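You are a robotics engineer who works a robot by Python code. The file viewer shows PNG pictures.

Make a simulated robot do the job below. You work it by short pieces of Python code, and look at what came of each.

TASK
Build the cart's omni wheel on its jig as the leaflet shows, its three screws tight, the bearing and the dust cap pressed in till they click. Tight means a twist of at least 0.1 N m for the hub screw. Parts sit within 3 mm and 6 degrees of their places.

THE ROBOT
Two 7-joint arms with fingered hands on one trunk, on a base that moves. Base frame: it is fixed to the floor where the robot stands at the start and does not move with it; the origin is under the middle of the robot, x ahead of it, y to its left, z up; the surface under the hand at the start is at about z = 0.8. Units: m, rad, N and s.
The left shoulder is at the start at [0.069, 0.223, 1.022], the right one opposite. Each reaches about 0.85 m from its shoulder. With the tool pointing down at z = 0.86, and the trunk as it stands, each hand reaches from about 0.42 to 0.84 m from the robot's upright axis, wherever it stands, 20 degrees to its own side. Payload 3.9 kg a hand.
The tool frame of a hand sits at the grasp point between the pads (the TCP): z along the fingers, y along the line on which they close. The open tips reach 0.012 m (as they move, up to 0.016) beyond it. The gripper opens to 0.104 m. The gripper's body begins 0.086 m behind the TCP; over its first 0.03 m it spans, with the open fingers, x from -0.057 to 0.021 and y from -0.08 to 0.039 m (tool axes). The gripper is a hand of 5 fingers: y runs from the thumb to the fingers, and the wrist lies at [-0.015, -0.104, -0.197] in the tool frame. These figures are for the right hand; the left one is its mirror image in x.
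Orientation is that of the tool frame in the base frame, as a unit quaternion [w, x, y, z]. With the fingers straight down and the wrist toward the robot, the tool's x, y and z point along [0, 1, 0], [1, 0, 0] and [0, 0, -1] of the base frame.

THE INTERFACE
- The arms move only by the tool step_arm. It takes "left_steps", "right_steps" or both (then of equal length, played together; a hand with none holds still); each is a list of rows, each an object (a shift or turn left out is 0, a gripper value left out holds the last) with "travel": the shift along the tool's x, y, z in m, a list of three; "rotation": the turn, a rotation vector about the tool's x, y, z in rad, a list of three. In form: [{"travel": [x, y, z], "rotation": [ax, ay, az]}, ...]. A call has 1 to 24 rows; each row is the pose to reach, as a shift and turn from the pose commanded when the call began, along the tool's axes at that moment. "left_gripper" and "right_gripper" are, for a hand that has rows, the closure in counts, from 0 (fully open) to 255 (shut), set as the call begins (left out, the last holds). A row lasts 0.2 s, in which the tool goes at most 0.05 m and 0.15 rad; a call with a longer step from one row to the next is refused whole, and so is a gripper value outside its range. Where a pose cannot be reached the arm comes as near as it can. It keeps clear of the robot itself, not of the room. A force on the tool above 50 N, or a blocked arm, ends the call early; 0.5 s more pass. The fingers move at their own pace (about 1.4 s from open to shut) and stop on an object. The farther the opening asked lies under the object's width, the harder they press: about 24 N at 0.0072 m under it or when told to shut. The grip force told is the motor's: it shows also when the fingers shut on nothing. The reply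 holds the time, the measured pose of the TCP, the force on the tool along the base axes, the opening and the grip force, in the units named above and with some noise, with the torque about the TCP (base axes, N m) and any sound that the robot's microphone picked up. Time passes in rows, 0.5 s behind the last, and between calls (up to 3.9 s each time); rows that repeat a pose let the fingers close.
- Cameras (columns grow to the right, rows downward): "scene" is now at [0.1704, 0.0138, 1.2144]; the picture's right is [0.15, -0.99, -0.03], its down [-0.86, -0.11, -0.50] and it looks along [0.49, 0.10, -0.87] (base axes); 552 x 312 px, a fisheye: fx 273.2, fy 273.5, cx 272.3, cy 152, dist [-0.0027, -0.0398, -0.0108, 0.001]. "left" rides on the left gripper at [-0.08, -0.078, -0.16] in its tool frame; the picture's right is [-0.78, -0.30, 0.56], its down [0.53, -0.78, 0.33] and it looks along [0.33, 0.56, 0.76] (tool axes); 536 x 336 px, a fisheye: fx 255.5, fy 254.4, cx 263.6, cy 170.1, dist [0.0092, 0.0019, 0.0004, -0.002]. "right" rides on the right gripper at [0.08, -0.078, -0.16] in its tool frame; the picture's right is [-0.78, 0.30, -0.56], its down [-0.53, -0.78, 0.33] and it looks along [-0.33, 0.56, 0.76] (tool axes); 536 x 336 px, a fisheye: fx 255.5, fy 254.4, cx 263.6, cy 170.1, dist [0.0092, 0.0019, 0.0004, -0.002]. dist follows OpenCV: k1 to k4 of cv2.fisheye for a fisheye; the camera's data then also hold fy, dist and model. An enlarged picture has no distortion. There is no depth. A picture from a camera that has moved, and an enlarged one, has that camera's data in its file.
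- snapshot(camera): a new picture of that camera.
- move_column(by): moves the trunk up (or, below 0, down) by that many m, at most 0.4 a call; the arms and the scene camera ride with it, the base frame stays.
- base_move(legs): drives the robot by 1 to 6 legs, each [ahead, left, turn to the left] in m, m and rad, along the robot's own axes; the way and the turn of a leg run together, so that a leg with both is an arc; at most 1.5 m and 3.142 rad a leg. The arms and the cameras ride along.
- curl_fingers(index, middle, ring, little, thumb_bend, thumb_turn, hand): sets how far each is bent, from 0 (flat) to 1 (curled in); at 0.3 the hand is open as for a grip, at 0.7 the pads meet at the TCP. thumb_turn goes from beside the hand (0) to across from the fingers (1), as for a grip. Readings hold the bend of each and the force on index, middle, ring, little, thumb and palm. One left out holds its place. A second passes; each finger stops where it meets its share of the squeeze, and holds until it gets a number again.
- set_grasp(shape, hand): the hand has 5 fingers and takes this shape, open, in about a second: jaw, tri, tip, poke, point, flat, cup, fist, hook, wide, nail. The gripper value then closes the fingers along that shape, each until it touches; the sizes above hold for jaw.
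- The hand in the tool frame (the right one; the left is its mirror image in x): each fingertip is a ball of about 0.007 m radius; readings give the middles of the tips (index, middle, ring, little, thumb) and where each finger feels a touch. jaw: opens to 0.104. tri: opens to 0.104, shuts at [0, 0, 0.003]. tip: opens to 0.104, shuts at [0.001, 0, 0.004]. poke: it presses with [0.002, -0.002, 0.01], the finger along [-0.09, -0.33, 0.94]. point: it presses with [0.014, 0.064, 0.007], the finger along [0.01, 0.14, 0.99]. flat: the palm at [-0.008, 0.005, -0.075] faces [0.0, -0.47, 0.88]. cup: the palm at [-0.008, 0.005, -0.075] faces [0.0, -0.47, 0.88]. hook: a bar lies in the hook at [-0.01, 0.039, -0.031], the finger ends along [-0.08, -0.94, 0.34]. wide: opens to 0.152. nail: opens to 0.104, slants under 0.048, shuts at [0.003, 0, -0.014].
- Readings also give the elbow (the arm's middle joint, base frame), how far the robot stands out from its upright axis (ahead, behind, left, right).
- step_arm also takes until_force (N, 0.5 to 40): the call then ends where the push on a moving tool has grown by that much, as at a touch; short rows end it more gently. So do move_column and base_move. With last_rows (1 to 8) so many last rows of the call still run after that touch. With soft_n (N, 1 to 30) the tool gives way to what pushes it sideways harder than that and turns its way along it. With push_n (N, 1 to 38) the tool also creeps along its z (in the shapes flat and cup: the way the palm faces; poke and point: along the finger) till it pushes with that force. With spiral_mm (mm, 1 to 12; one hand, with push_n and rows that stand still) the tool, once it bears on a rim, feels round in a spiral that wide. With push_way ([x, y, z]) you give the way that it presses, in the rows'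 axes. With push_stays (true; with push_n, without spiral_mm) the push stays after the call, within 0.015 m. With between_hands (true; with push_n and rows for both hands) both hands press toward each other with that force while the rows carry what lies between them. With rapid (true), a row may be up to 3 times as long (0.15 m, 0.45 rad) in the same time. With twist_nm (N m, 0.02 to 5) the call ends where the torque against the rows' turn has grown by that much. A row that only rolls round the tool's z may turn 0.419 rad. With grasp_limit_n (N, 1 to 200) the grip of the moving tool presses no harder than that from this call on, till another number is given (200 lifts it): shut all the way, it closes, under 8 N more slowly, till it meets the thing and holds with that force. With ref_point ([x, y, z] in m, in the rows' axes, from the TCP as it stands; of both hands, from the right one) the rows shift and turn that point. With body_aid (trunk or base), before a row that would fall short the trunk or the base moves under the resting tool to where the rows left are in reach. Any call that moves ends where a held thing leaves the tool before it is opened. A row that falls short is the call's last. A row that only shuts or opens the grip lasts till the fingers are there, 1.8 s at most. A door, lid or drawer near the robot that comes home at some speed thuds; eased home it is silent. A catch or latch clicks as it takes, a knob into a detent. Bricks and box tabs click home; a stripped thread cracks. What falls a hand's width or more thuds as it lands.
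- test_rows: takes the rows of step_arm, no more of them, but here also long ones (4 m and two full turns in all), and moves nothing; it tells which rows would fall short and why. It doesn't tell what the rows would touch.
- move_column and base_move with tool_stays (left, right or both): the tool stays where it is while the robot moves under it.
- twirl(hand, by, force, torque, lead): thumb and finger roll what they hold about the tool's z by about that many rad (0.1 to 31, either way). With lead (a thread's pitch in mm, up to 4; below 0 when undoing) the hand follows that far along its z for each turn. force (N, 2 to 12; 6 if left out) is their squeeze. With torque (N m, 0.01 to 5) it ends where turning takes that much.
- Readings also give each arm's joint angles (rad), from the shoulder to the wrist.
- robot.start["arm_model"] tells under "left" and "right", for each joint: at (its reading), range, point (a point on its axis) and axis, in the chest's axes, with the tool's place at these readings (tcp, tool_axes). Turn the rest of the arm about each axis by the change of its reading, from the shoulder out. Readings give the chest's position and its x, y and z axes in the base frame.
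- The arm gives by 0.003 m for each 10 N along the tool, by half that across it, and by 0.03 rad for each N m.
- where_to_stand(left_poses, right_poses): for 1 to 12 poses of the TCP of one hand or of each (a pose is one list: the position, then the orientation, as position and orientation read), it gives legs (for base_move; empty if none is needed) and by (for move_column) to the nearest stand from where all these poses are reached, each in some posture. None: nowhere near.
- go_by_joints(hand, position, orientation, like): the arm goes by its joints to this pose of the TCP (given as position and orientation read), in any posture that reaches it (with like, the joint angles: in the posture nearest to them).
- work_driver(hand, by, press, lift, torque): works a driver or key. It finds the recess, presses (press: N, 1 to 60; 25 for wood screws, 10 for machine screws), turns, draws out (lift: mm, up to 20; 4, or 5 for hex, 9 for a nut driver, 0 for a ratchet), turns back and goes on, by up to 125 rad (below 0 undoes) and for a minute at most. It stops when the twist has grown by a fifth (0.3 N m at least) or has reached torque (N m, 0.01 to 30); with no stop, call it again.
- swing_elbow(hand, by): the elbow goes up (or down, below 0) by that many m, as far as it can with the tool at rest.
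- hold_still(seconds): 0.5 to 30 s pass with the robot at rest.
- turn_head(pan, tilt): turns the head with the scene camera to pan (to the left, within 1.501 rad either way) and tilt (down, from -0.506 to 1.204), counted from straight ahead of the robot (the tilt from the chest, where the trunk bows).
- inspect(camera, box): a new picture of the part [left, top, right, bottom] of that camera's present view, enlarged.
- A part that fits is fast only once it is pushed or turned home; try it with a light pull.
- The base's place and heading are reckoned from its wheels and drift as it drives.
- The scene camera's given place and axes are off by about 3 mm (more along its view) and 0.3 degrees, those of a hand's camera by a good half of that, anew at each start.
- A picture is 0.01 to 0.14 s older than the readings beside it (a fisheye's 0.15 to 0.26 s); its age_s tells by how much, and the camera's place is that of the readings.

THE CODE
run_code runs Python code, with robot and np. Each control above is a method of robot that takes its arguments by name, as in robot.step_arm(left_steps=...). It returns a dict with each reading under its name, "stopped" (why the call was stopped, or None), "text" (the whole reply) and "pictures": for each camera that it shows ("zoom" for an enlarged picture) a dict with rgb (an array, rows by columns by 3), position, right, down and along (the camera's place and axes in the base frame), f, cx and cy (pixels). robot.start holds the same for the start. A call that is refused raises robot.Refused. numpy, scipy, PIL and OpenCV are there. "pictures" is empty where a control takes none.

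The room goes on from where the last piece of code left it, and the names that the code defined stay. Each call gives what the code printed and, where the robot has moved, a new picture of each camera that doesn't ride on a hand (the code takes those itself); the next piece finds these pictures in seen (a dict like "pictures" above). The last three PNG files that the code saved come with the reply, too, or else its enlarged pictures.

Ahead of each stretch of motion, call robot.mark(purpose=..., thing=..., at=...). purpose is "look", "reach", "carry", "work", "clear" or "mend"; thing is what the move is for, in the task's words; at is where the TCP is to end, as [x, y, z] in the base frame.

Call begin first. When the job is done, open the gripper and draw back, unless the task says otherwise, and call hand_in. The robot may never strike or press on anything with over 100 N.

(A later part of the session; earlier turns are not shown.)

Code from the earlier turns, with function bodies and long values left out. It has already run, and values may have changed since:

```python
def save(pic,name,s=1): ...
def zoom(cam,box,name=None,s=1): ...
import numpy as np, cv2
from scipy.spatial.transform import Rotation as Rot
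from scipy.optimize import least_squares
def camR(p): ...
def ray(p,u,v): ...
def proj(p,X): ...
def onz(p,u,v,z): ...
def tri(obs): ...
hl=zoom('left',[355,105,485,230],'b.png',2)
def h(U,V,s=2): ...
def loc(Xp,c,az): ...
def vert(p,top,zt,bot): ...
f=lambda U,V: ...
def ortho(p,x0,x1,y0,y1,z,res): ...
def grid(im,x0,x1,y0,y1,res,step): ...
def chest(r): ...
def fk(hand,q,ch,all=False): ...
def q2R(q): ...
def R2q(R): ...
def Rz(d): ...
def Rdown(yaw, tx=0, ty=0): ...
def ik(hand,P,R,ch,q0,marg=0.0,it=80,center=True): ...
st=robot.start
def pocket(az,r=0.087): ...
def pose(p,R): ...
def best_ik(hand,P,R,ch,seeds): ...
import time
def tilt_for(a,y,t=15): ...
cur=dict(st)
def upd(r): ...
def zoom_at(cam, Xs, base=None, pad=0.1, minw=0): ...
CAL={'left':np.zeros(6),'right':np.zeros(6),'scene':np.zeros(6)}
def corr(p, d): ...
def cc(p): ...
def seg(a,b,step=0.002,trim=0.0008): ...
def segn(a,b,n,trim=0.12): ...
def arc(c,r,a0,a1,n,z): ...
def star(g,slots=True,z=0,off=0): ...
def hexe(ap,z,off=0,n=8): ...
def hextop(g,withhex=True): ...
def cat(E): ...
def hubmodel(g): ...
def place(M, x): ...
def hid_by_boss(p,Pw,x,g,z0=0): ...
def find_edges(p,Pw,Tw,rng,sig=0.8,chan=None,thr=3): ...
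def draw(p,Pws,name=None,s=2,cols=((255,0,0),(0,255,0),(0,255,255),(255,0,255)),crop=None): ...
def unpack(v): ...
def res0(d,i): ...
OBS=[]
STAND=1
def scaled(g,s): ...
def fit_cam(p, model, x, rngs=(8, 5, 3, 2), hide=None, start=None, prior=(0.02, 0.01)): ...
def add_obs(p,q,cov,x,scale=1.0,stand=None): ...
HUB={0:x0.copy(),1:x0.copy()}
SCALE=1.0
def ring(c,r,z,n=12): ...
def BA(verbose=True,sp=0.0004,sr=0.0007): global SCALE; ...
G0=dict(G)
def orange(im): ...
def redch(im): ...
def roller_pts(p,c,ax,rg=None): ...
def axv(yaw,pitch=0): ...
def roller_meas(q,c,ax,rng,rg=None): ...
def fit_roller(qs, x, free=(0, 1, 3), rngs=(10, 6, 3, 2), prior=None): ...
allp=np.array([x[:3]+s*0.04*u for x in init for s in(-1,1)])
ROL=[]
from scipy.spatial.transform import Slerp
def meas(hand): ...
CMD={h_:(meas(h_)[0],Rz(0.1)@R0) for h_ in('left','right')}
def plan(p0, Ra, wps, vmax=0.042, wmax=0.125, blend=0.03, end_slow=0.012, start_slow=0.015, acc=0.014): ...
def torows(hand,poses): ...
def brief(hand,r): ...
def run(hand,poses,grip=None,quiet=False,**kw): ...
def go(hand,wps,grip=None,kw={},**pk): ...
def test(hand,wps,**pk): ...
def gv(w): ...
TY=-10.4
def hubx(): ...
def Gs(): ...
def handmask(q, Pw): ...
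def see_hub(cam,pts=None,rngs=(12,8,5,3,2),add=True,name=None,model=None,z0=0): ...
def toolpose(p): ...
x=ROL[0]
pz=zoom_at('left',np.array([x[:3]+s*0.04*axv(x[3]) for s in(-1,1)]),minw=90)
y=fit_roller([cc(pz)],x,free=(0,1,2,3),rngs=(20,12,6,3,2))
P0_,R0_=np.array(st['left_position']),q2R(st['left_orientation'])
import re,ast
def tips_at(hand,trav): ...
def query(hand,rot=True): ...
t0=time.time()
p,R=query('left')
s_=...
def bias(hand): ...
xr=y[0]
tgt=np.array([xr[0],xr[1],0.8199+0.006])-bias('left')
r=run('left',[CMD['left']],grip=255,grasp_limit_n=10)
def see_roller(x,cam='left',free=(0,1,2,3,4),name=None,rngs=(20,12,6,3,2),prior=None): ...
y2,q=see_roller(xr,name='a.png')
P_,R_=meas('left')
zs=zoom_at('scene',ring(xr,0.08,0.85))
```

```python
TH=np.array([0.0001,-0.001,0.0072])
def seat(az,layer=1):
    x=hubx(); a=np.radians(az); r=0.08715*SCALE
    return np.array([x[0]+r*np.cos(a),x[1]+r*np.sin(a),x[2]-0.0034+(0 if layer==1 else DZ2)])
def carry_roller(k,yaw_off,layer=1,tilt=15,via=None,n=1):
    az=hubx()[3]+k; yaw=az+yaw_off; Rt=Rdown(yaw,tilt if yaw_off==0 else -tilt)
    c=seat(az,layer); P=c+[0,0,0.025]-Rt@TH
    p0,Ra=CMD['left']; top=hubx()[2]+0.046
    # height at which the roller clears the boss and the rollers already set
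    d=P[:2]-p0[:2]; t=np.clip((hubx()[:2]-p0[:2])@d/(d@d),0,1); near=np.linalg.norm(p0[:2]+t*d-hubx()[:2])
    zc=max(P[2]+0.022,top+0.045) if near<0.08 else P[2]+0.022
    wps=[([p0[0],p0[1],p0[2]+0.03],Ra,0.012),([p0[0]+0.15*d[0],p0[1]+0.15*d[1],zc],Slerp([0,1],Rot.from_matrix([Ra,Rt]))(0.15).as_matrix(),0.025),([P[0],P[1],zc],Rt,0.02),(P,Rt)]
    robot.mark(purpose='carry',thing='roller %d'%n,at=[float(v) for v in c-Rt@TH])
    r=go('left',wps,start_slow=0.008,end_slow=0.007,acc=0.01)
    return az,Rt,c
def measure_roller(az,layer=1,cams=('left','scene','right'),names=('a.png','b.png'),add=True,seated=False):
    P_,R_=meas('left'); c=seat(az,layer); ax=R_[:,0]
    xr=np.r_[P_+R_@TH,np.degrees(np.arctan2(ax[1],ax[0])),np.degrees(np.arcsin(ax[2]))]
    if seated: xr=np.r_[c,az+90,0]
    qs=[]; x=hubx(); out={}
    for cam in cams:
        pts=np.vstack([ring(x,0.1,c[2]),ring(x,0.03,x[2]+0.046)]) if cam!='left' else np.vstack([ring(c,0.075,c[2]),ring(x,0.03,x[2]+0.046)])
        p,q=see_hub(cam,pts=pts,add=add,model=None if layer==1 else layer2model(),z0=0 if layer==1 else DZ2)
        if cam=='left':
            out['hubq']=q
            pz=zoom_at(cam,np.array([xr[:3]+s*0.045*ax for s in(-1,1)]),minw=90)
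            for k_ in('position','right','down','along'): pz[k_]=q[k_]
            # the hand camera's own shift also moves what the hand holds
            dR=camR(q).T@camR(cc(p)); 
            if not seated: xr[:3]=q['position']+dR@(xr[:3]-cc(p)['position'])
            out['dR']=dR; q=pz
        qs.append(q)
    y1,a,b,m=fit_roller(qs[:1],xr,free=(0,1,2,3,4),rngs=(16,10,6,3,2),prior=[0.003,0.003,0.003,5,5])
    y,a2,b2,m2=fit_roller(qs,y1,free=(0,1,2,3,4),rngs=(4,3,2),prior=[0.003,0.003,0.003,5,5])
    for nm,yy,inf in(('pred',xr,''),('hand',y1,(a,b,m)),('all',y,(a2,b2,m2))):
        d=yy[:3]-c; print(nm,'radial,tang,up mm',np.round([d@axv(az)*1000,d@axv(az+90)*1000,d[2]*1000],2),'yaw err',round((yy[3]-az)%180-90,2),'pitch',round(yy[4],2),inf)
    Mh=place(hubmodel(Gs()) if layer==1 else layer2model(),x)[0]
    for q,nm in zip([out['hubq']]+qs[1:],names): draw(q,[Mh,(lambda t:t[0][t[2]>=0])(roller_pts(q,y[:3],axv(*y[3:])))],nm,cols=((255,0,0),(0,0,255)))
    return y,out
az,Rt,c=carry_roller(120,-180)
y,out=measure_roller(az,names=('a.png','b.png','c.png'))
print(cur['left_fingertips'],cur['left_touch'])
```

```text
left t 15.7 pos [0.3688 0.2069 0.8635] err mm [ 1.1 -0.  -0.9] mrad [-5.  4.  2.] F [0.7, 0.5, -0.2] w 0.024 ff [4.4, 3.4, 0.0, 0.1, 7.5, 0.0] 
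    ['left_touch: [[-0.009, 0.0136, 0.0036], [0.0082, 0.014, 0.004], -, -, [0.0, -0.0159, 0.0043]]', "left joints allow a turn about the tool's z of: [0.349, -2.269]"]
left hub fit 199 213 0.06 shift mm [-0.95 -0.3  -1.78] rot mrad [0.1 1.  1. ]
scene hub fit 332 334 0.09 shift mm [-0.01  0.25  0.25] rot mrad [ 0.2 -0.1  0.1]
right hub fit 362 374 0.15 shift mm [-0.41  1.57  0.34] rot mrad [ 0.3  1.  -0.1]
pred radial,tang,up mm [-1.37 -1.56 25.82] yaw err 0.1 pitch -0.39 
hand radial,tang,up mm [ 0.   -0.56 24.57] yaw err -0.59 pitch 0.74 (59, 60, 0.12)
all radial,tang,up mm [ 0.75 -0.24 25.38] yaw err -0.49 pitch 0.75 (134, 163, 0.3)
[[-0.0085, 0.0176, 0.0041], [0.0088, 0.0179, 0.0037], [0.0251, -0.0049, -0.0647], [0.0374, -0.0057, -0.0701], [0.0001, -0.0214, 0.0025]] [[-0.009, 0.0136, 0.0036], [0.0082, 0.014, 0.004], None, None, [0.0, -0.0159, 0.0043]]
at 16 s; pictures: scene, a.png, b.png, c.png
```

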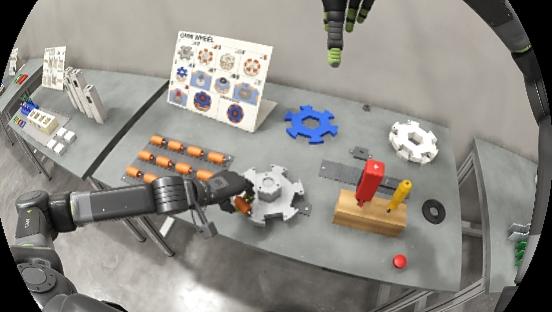

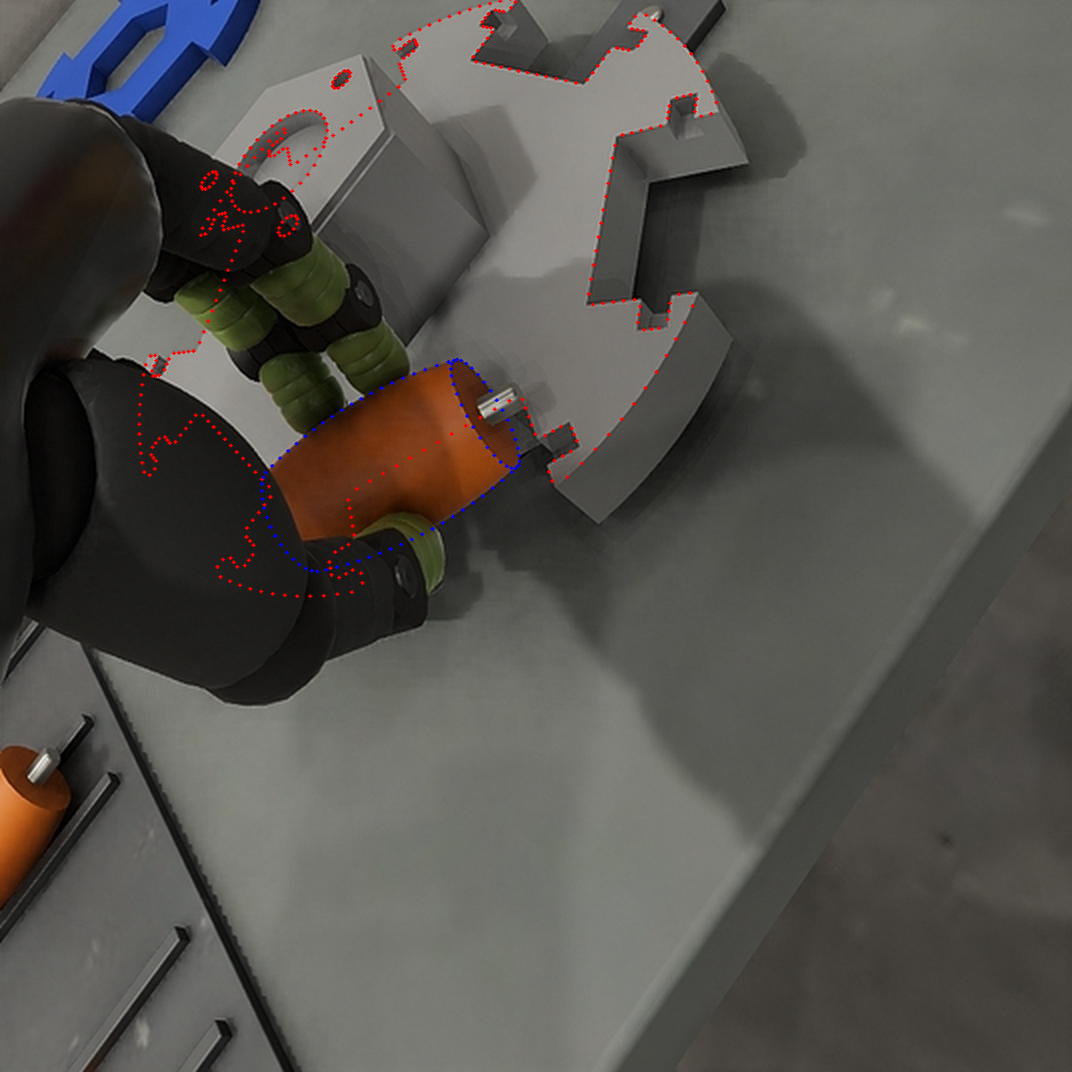

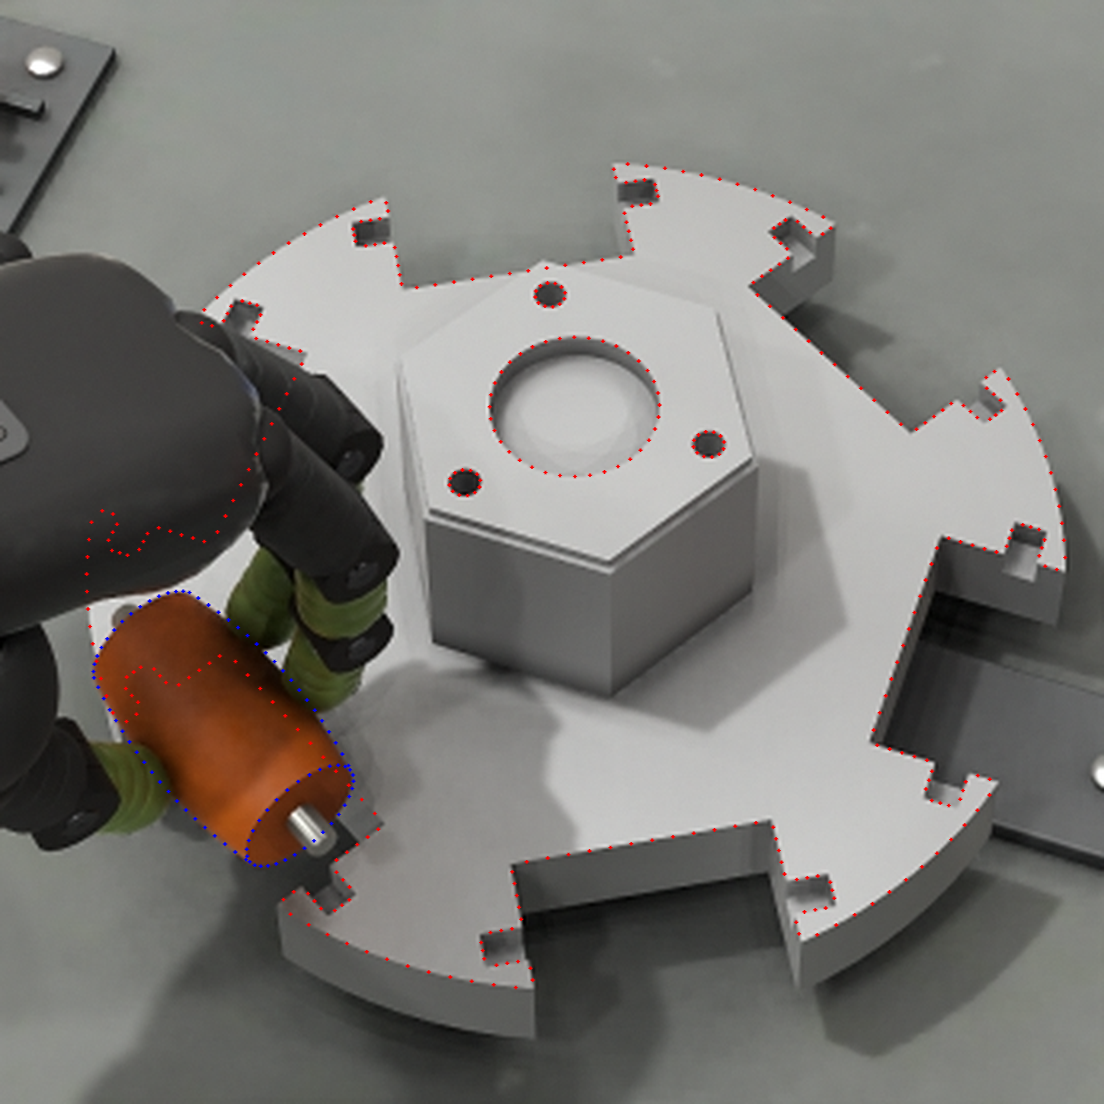

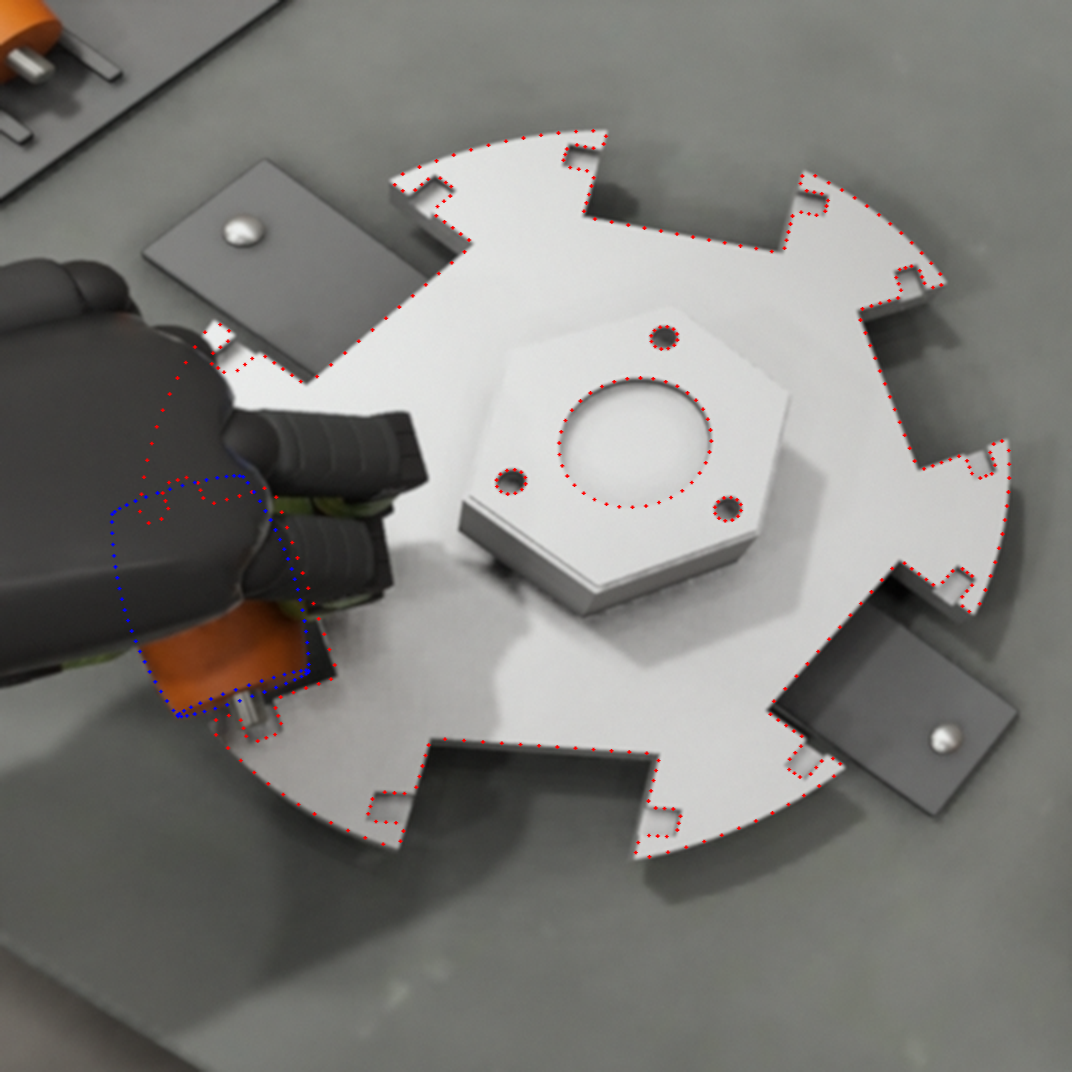

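```python
def lower_roller(y,az,layer=1,n=1,up=0.0015):
    c=seat(az,layer); p0,Ra=CMD['left']; d=c-y[:3]; dyaw=-((y[3]-az)%180-90)
    ax=axv(*y[3:]); dR=Rz(dyaw)@Rot.from_rotvec(np.cross(ax,[ax[0],ax[1],0])).as_matrix(); Rn=dR@Ra
    end=p0+d+[0,0,up]+Ra@TH-Rn@TH
    hs_=[0.019,0.014,0.009,0.005,0.002,0]
    robot.mark(purpose='carry',thing='roller %d'%n,at=[float(v) for v in end])
    return run('left',[(end+[0,0,h_],Rn) for h_ in hs_ if h_<(p0-end)[2]-0.002],until_force=3)
y[:3]=y[:3]+np.array([*(-0.0002*axv(az)[:2]),-0.0002])
r=lower_roller(y,az); print(r['text'][-900:])
y,out=measure_roller(az,names=('a.png','b.png','c.png'))
```

```text
left t 17.7 pos [0.3698 0.2075 0.843 ] err mm [0. 0. 0.] mrad [-2. -0. -1.] F [1.4, 0.7, 0.8] w 0.024 ff [5.1, 3.4, 0.0, 0.1, 8.1, 0.0] STOP:stopped in row 6 (left hand): the force on the tool changed by as much as was asked; the commanded pose now lies on the row's line, as far along as the tool got
    ['left_touch: [[-0.0087, 0.0136, 0.004], [0.0074, 0.0131, 0.0046], -, -, [-0.0002, -0.0164, 0.0039]]', "left joints allow a turn about the tool's z of: [0.349, -2.269]", "stopped in row 6 (left hand): the force on the tool changed by as much as was asked; the commanded pose now lies on the row's line, as far along as the tool got"]
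orce: 0.1
right_shape: jaw
right_bend: [0.3, 0.3, 0.3, 0.3, 0.3, 0.97]
right_finger forces: [0.0, 0.0, 0.0, 0.1, 0.0, 0.0]
right_fingertips: [[0.0062, 0.0577, 0.0036], [-0.0112, 0.0595, 0.0034], [-0.0282, 0.0582, -0.0002], [-0.043, 0.0567, -0.019], [0.0003, -0.0596, 0.0016]]
right_joint angles: [2.016, 0.33, -1.304, 1.689, -1.74, 1.792, -1.827]
right_elbow: [0.2455, -0.2486, 1.3946]
left joints allow a turn about the tool's z of: [0.349, -2.269]
trunk travel left (down, up): [-0.369, 0.023]
robot x, y, heading: [-0.0484, 0.0594, 0.002]
stands out: [0.513, 0.32, 0.559, 0.376]
chest position: [-0.0773, 0.0629, 1.2539]
chest axes: [[1.0, -0.0007, -0.0037], [0.0007, 1.0, -0.0012], [0.0037, 0.0012, 1.0]]
head pan, tilt: [0.154, 0.841]
stopped in row 6 (left hand): the force on the tool changed by as much as was asked; the commanded pose now lies on the row's line, as far along as the tool got
left hub fit 208 225 0.06 shift mm [1.45 1.62 0.04] rot mrad [0.9 1.1 0.2]
scene hub fit 337 342 0.09 shift mm [0.02 0.23 0.22] rot mrad [ 0.2 -0.   0.1]
right hub fit 357 367 0.14 shift mm [-0.47  1.62  0.39] rot mrad [ 0.2  1.3 -0. ]
pred radial,tang,up mm [-1.18  0.45  3.46] yaw err 0.45 pitch -0.85 
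hand radial,tang,up mm [-0.31 -0.05  2.95] yaw err -1.12 pitch -2.08 (50, 50, 0.13)
all radial,tang,up mm [0.63 0.38 3.93] yaw err -1.08 pitch -2.19 (109, 137, 0.27)
at 18 s; pictures: scene, a.png, b.png, c.png
```

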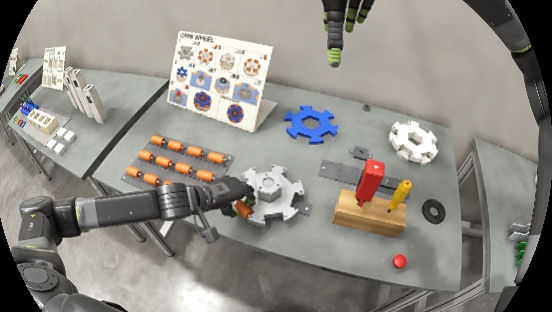

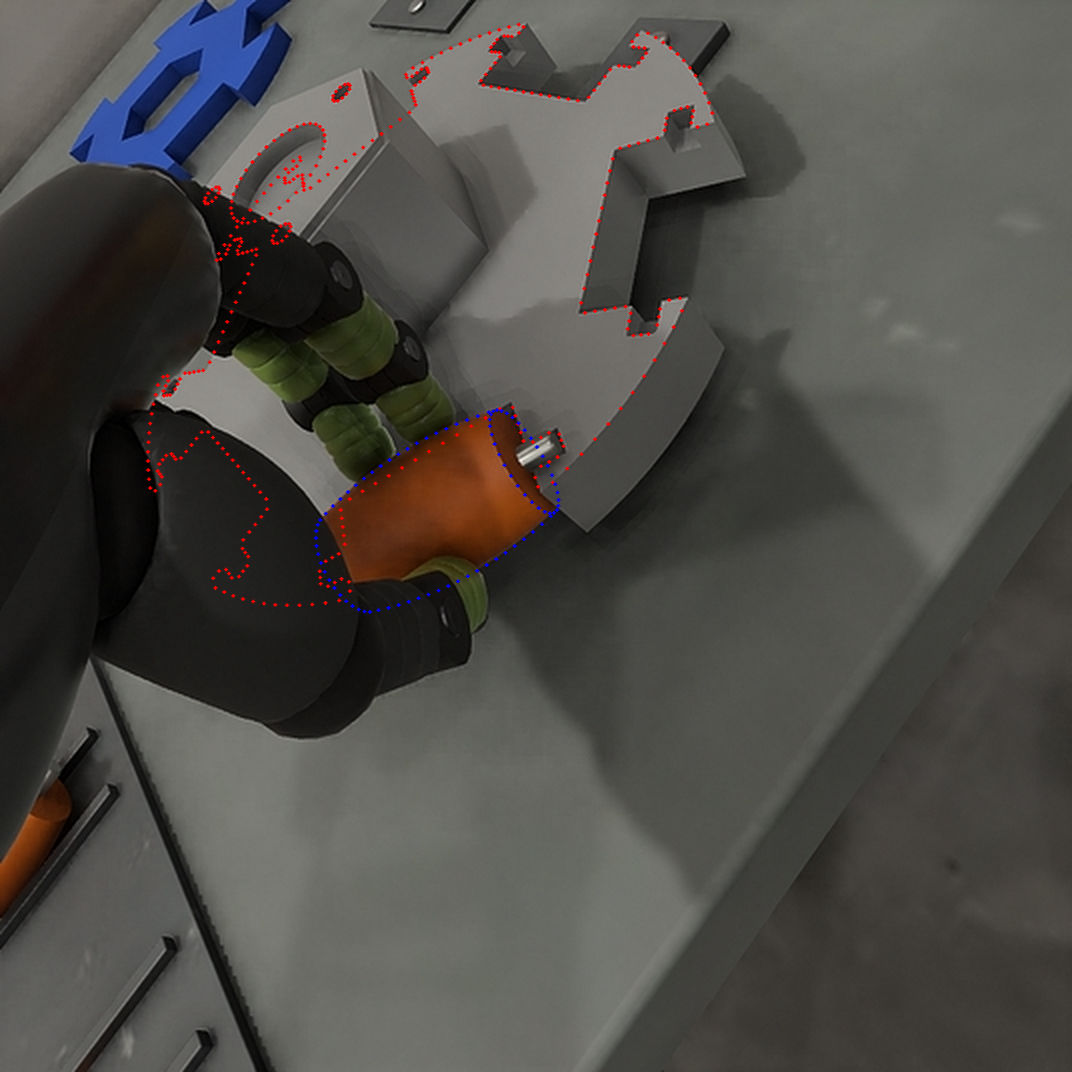

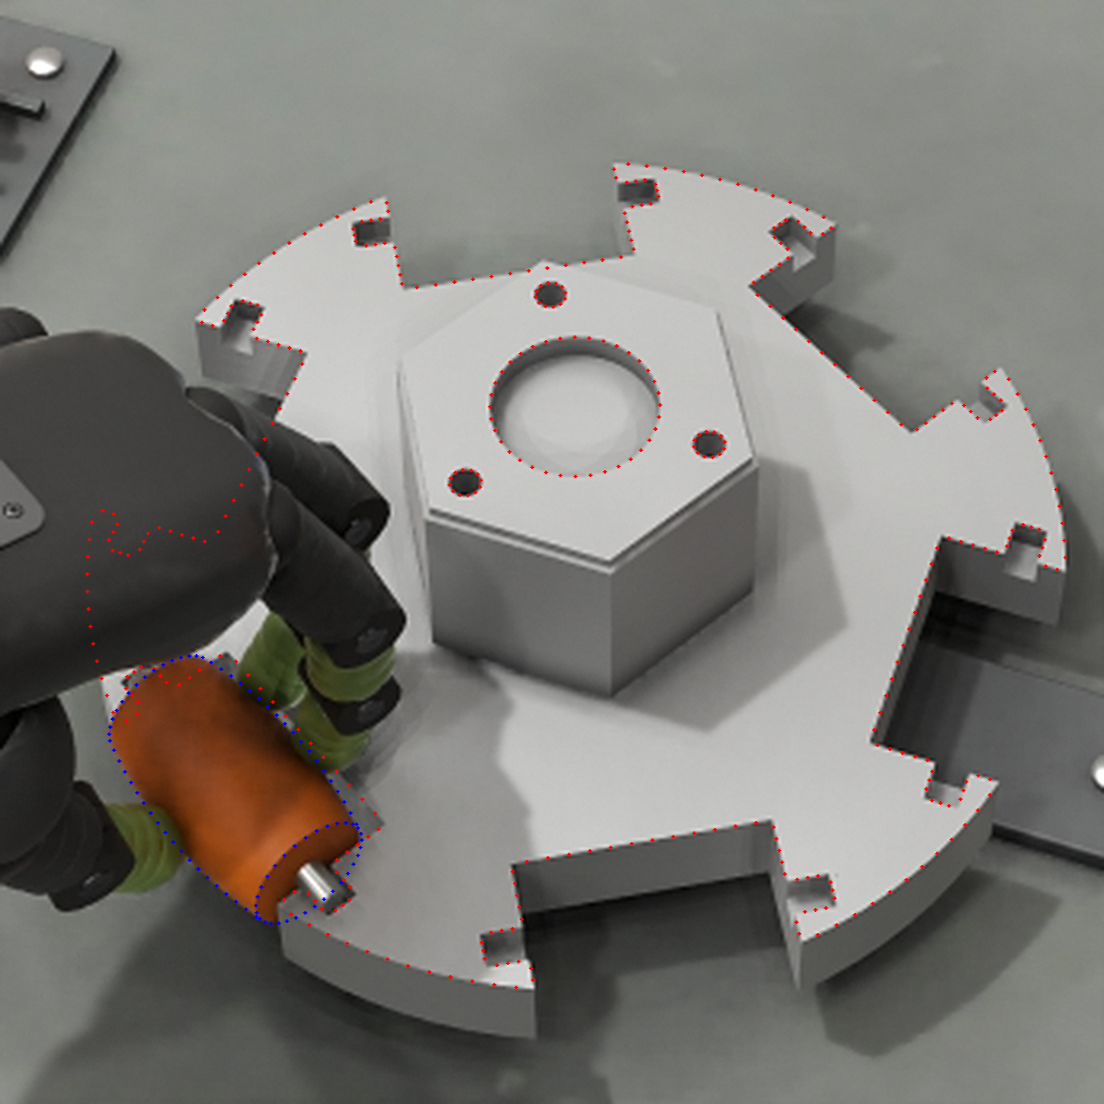

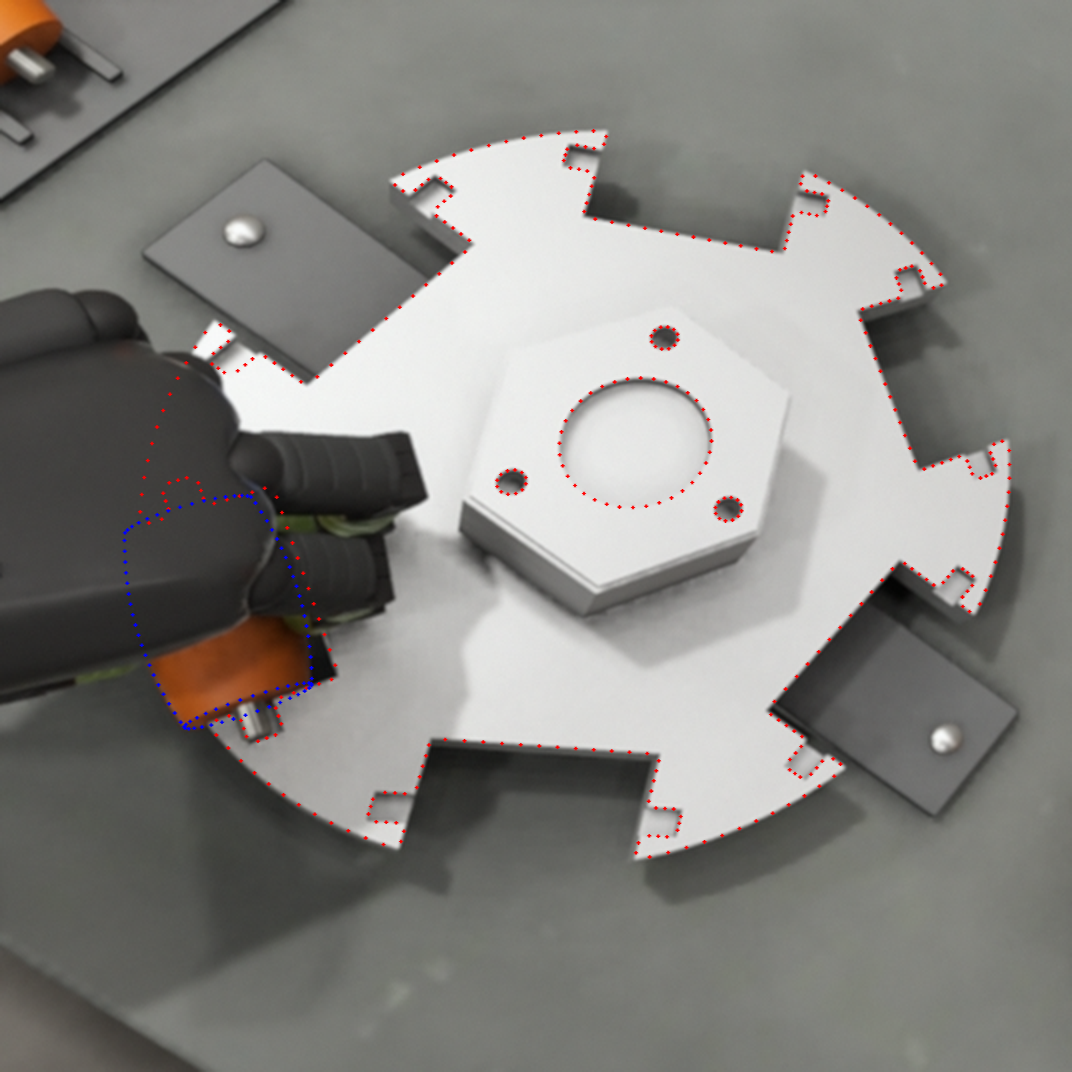

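```python
robot.mark(purpose='clear',thing='roller 1',at=[float(v) for v in CMD['left'][0]])
r=run('left',[CMD['left']],grip=gv(0.044))
CMD['left']=query('left')
y,out=measure_roller(az,names=('a.png','b.png'),seated=True)
```

```text
left t 19.4 pos [0.3676 0.206  0.843 ] err mm [-2.2 -1.5  0. ] mrad [ 1. -3. -0.] F [-0.1, 0.4, -0.1] w 0.0441 ff [0.0, 0.0, 0.0, 0.1, 0.0, 0.0] 
    ['left_mean force: [0.19, 0.39, 0.2]', 'right_mean force: [-0.06, 0.07, -0.01]', "left joints allow a turn about the tool's z of: [0.349, -2.269]"]
left hub fit 198 217 0.06 shift mm [ 0.12  0.12 -1.28] rot mrad [0.2 1.  3. ]
scene hub fit 342 350 0.08 shift mm [-0.01  0.23  0.24] rot mrad [0.1 0.  0.1]
right hub fit 360 367 0.15 shift mm [-0.44  1.6   0.38] rot mrad [ 0.3  1.  -0.2]
pred radial,tang,up mm [0. 0. 0.] yaw err 0.0 pitch 0.0 
hand radial,tang,up mm [-1.38 -0.32 -1.68] yaw err 0.26 pitch -0.31 (68, 69, 0.12)
all radial,tang,up mm [-0.69  0.14 -0.91] yaw err -0.09 pitch 0.09 (122, 172, 0.32)
at 19 s; pictures: scene, a.png, b.png
```

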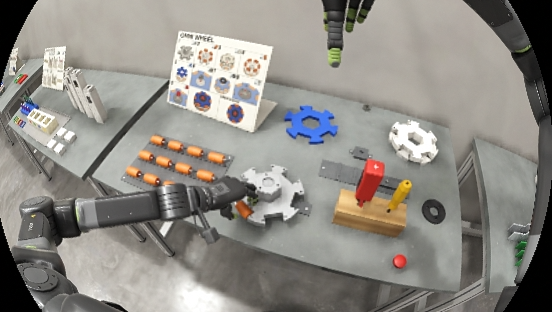

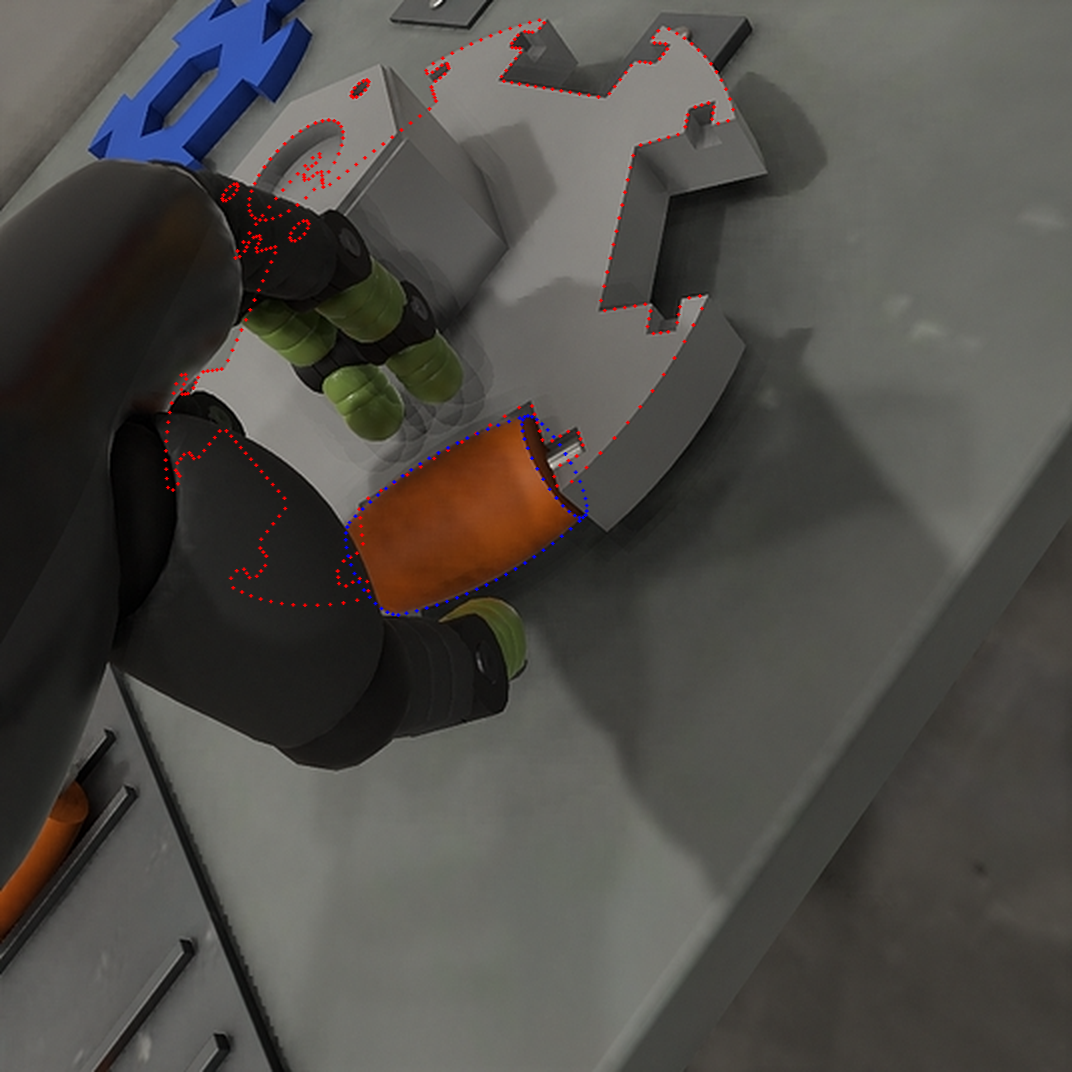

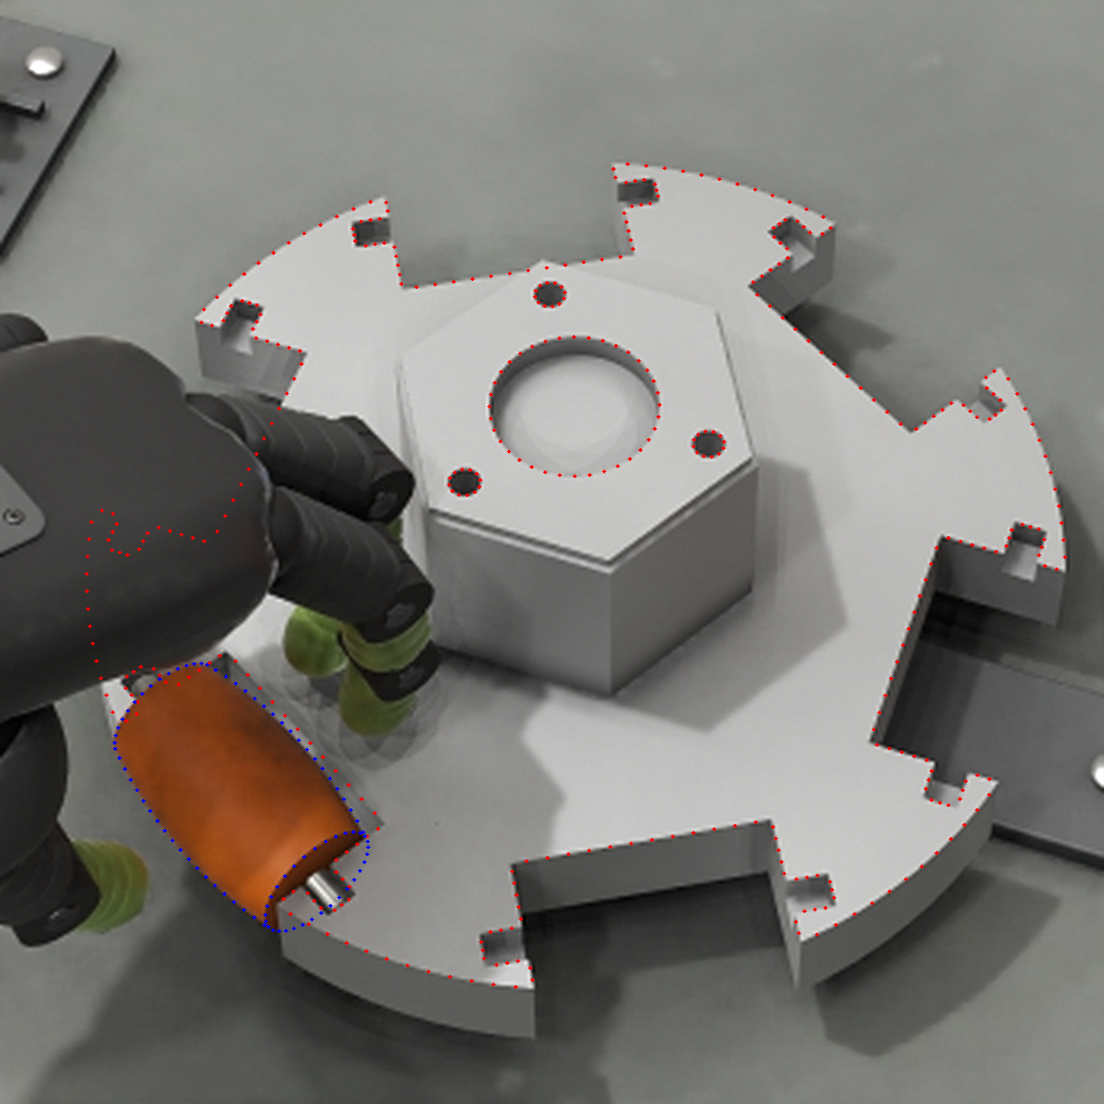

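```python
def BA(verbose=3,fixscale=0.9753):
    global SCALE
    sts=sorted(set(o['stand'] for o in OBS)); cams=['scene','left','right']; SCALE=fixscale
    def un(v): return {c:v[6*i:6*i+6] for i,c in enumerate(cams)},{s:np.r_[v[19+3*i:21+3*i],v[18],v[21+3*i]] for i,s in enumerate(sts)}
    def nz(o):
        k=np.sqrt(sum(1 for b in OBS if b['p']['cam']==o['p']['cam'] and b['stand']==o['stand'] and np.linalg.norm(b['p']['position']-o['p']['position'])<0.005))
        return np.diag([(0.0012*k)**2]*3+[(0.0009*k)**2]*3)
    Ws=[np.linalg.cholesky(np.linalg.inv(o['cov']+nz(o))).T for o in OBS]
    def raw(v):
        cal,hub=un(v); out=[]
        for o in OBS:
            q=corr(o['p'],cal[o['p']['cam']]); x=hub[o['stand']]; Rh=Rz(x[3])
            out.append(np.r_[-Rot.from_matrix(camR(q)@Rh@o['Rm'].T).as_rotvec(),o['Rm']@(Rh.T@(q['position']-x[:3])/SCALE-o['cm'])])
        return out
    def f(v):
        cal,hub=un(v); out=[W@r for W,r in zip(Ws,raw(v))]
        for c in cams: out.append(cal[c]/np.array([0.004]*3+[0.0025,0.0025,0.004])/(1 if c=='scene' else 0.6))
        return np.concatenate(out)
    v=np.r_[CAL['scene'],CAL['left'],CAL['right'],HUB[sts[0]][2],np.concatenate([HUB[s][[0,1,3]] for s in sts])]
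    s=least_squares(f,v,x_scale='jac',loss='soft_l1',f_scale=2); cal,hub=un(s.x); CAL.update(cal); HUB.update(hub)
    sd=np.sqrt(np.diag(np.linalg.inv(s.jac.T@s.jac)))
    print('hub',np.round(HUB[STAND],4),'sd',np.round(sd[[-3,-2,18]]*1000,1))
    if verbose:
        for i,c in enumerate(cams): print(c,np.round(cal[c]*1000,2),np.round(sd[6*i:6*i+6]*1000,2))
BA()
y,out=measure_roller(az,names=(),seated=True,add=False)
# tray again, in the present frame
ts=zoom_at('scene',allp); q=cc(ts)
for k in range(1,12):
    y_,a,b,m=fit_roller([q],ROL[k],free=(0,1),rngs=(10,6,3,2)); print(k,np.round((y_-ROL[k])[:2]*1000,1),a,b,m)
```

```text
hub [ 0.4344  0.151   0.8335 19.7032] sd [1.  1.  1.3]
scene [ 5.65 -0.8  -2.58 -1.99 -2.19  4.77] [0.88 1.27 1.53 1.11 1.16 1.36]
left [-2.07  2.   -1.45 -0.65  0.66  0.45] [1.1  0.88 1.23 1.08 0.9  1.21]
right [ 0.85  1.03  3.38  0.5   1.11 -0.68] [1.22 1.05 1.48 1.   1.06 1.33]
left hub fit 198 215 0.05 shift mm [ 0.11 -0.1  -0.12] rot mrad [-0.4  0.4  2.3]
scene hub fit 341 352 0.09 shift mm [-0.1  -0.14 -0.09] rot mrad [ 0.2  0.4 -0.3]
right hub fit 358 368 0.15 shift mm [-0.49  1.45 -0.06] rot mrad [ 0.2  1.2 -0.4]
pred radial,tang,up mm [0. 0. 0.] yaw err 0.0 pitch 0.0 
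hand radial,tang,up mm [-0.93 -0.05 -1.19] yaw err 0.23 pitch -0.29 (67, 69, 0.09)
all radial,tang,up mm [-0.57  0.18 -0.76] yaw err 0.09 pitch -0.12 (151, 171, 0.31)
1 [-1.   1.2] 76 83 0.32
2 [-1.1  1.3] 68 83 0.28
3 [-1.2  1.2] 24 25 0.04
4 [-1.   1.1] 80 84 0.29
5 [-1.1  1.2] 72 84 0.31
6 [-1.  1.] 78 85 0.31
7 [-1.   1.1] 74 85 0.33
8 [-1.1  1.1] 72 86 0.3
9 [-1.   0.9] 81 85 0.28
10 [-1.1  1. ] 80 84 0.3
11 [-1.1  1. ] 74 85 0.3
at 19 s; pictures: 117_zoom.png, 119_zoom.png, 121_zoom.png
```

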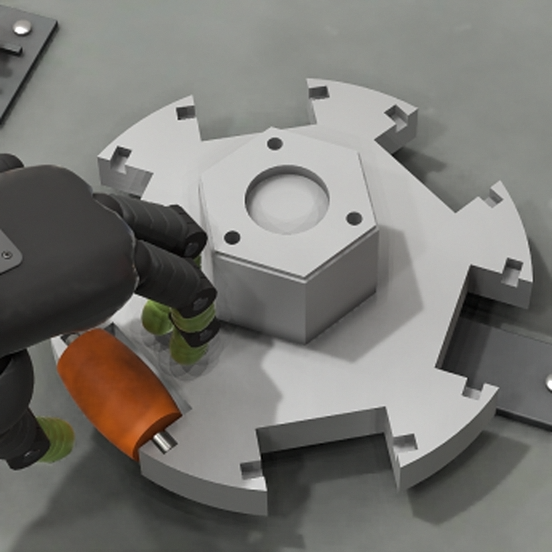

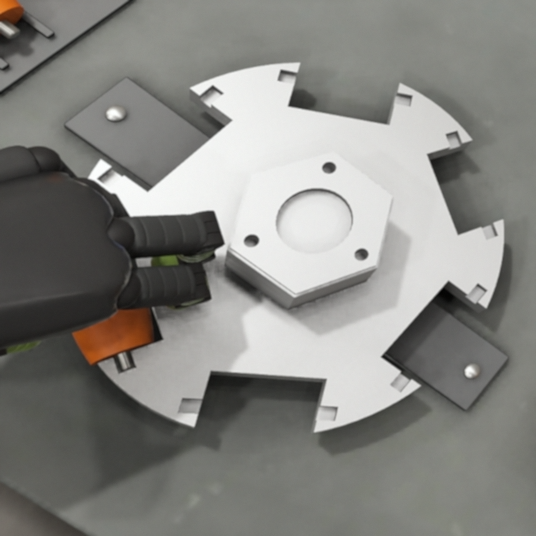

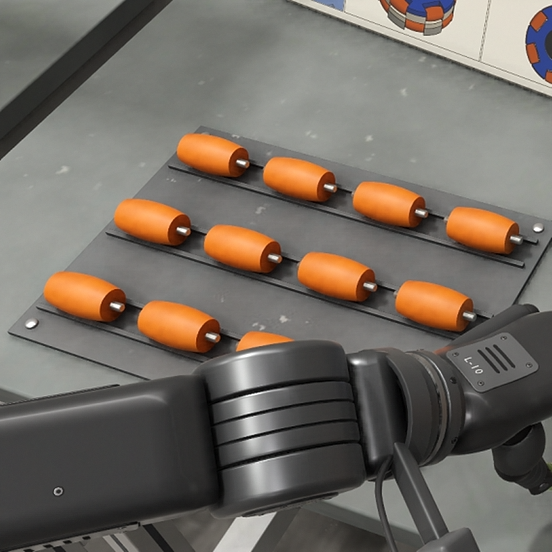

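```python
ROLOFF=np.array([-0.001,0.0013,0,0,0]); ROLZ=0.8188
def fetch_roller(k,n,pick_tilt=0,zc=None):
    x=ROL[k]+ROLOFF; Rp=Rdown(TY,pick_tilt); c=np.array([x[0],x[1],ROLZ]); P=c-Rp@np.array([0,-0.001,0.0062])
    p0,Ra=CMD['left']; top=hubx()[2]+0.046; p1=p0-0.03*Ra[:,2]
    d=P[:2]-p1[:2]; t=np.clip((hubx()[:2]-p1[:2])@d/(d@d),0,1); near=np.linalg.norm(p1[:2]+t*d-hubx()[:2])
    if zc is None: zc=max(p1[2]+0.01,top+0.04) if near<0.09 else p1[2]+0.01
    sl=Slerp([0,1],Rot.from_matrix([Ra,Rp]))
    wps=[(p1,Ra,0.012),([*(p1[:2]+0.08*d),zc],sl(0.08).as_matrix(),0.025),([*(p1[:2]+0.6*d),zc],sl(0.7).as_matrix(),0.04),(P-0.05*Rp[:,2],Rp,0.022),(P,Rp)]
    robot.mark(purpose='reach',thing='roller %d'%n,at=[float(v) for v in P])
    r=go('left',wps,grip=gv(0.048),start_slow=0.01,end_slow=0.005,acc=0.01)
    assert not r['stopped']
    r=run('left',[CMD['left']],grip=255,grasp_limit_n=10)
    ff=cur['left_finger forces']; assert 0.02<cur['left_grip_width']<0.03 and min(ff[0],ff[1],ff[4])>1,(ff,cur['left_grip_width'])
TH=np.array([0.0,-0.001,0.0065])
fetch_roller(1,2)
az,Rt,c=carry_roller(180,-180,tilt=18,n=2)
y,out=measure_roller(az,names=('a.png','b.png'))
print(cur['left_joint angles'])
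```

```text
left t 22.8 pos [0.4706 0.3464 0.8246] err mm [-0.4 -1.1 -0.4] mrad [-4.  5. -4.] F [-0.7, 0.4, 0.5] w 0.0474 ff [0.0, 0.1, 0.0, 0.0, 0.1, 0.0] 
    ["left joints allow a turn about the tool's z of: [0.349, -2.618]"]
left t 24.5 pos [0.4708 0.3463 0.8246] err mm [-0.2 -1.2 -0.4] mrad [-4.  5. -4.] F [1.6, -0.3, -0.3] w 0.0249 ff [5.7, 4.5, 0.0, 0.1, 9.8, 0.0] 
    ['left_mean force: [0.31, 0.04, -0.02]', 'left_touch: [[-0.0078, 0.014, 0.0033], [0.0093, 0.0141, 0.0045], -, -, [0.0007, -0.0162, 0.0033]]', 'right_mean force: [0.03, 0.0, 0.0]', "left joints allow a turn about the tool's z of: [0.349, -2.618]"]
left t 27.9 pos [0.3522 0.1222 0.863 ] err mm [-1.2  0.2  1.4] mrad [-1.  1. -3.] F [-0.2, -0.1, 0.1] w 0.0235 ff [5.3, 4.5, 0.0, 0.0, 9.9, 0.0] 
    ['left_touch: [[-0.0078, 0.0134, 0.0039], [0.0091, 0.0133, 0.0049], -, -, [0.0, -0.0166, 0.0037]]', "left joints allow a turn about the tool's z of: [2.094, -0.873]"]
left hub fit 215 222 0.05 shift mm [0.03 0.34 0.34] rot mrad [-1.2  0.9 -1.6]
scene hub fit 321 330 0.08 shift mm [-0.05 -0.12 -0.22] rot mrad [ 0.2  0.2 -0.3]
right hub fit 347 355 0.13 shift mm [-1.15 -2.24  1.23] rot mrad [-3.   0.9  0.5]
pred radial,tang,up mm [ 1.2  -0.15 26.  ] yaw err -0.18 pitch -0.03 
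hand radial,tang,up mm [ 1.59 -2.47 23.92] yaw err 0.79 pitch 1.56 (55, 55, 0.08)
all radial,tang,up mm [ 1.6  -2.46 23.93] yaw err 0.79 pitch 1.57 (57, 58, 0.07)
[0.698, 0.372, -1.478, 1.944, -0.225, -1.833, 1.686]
at 28 s; pictures: scene, a.png, b.png
```

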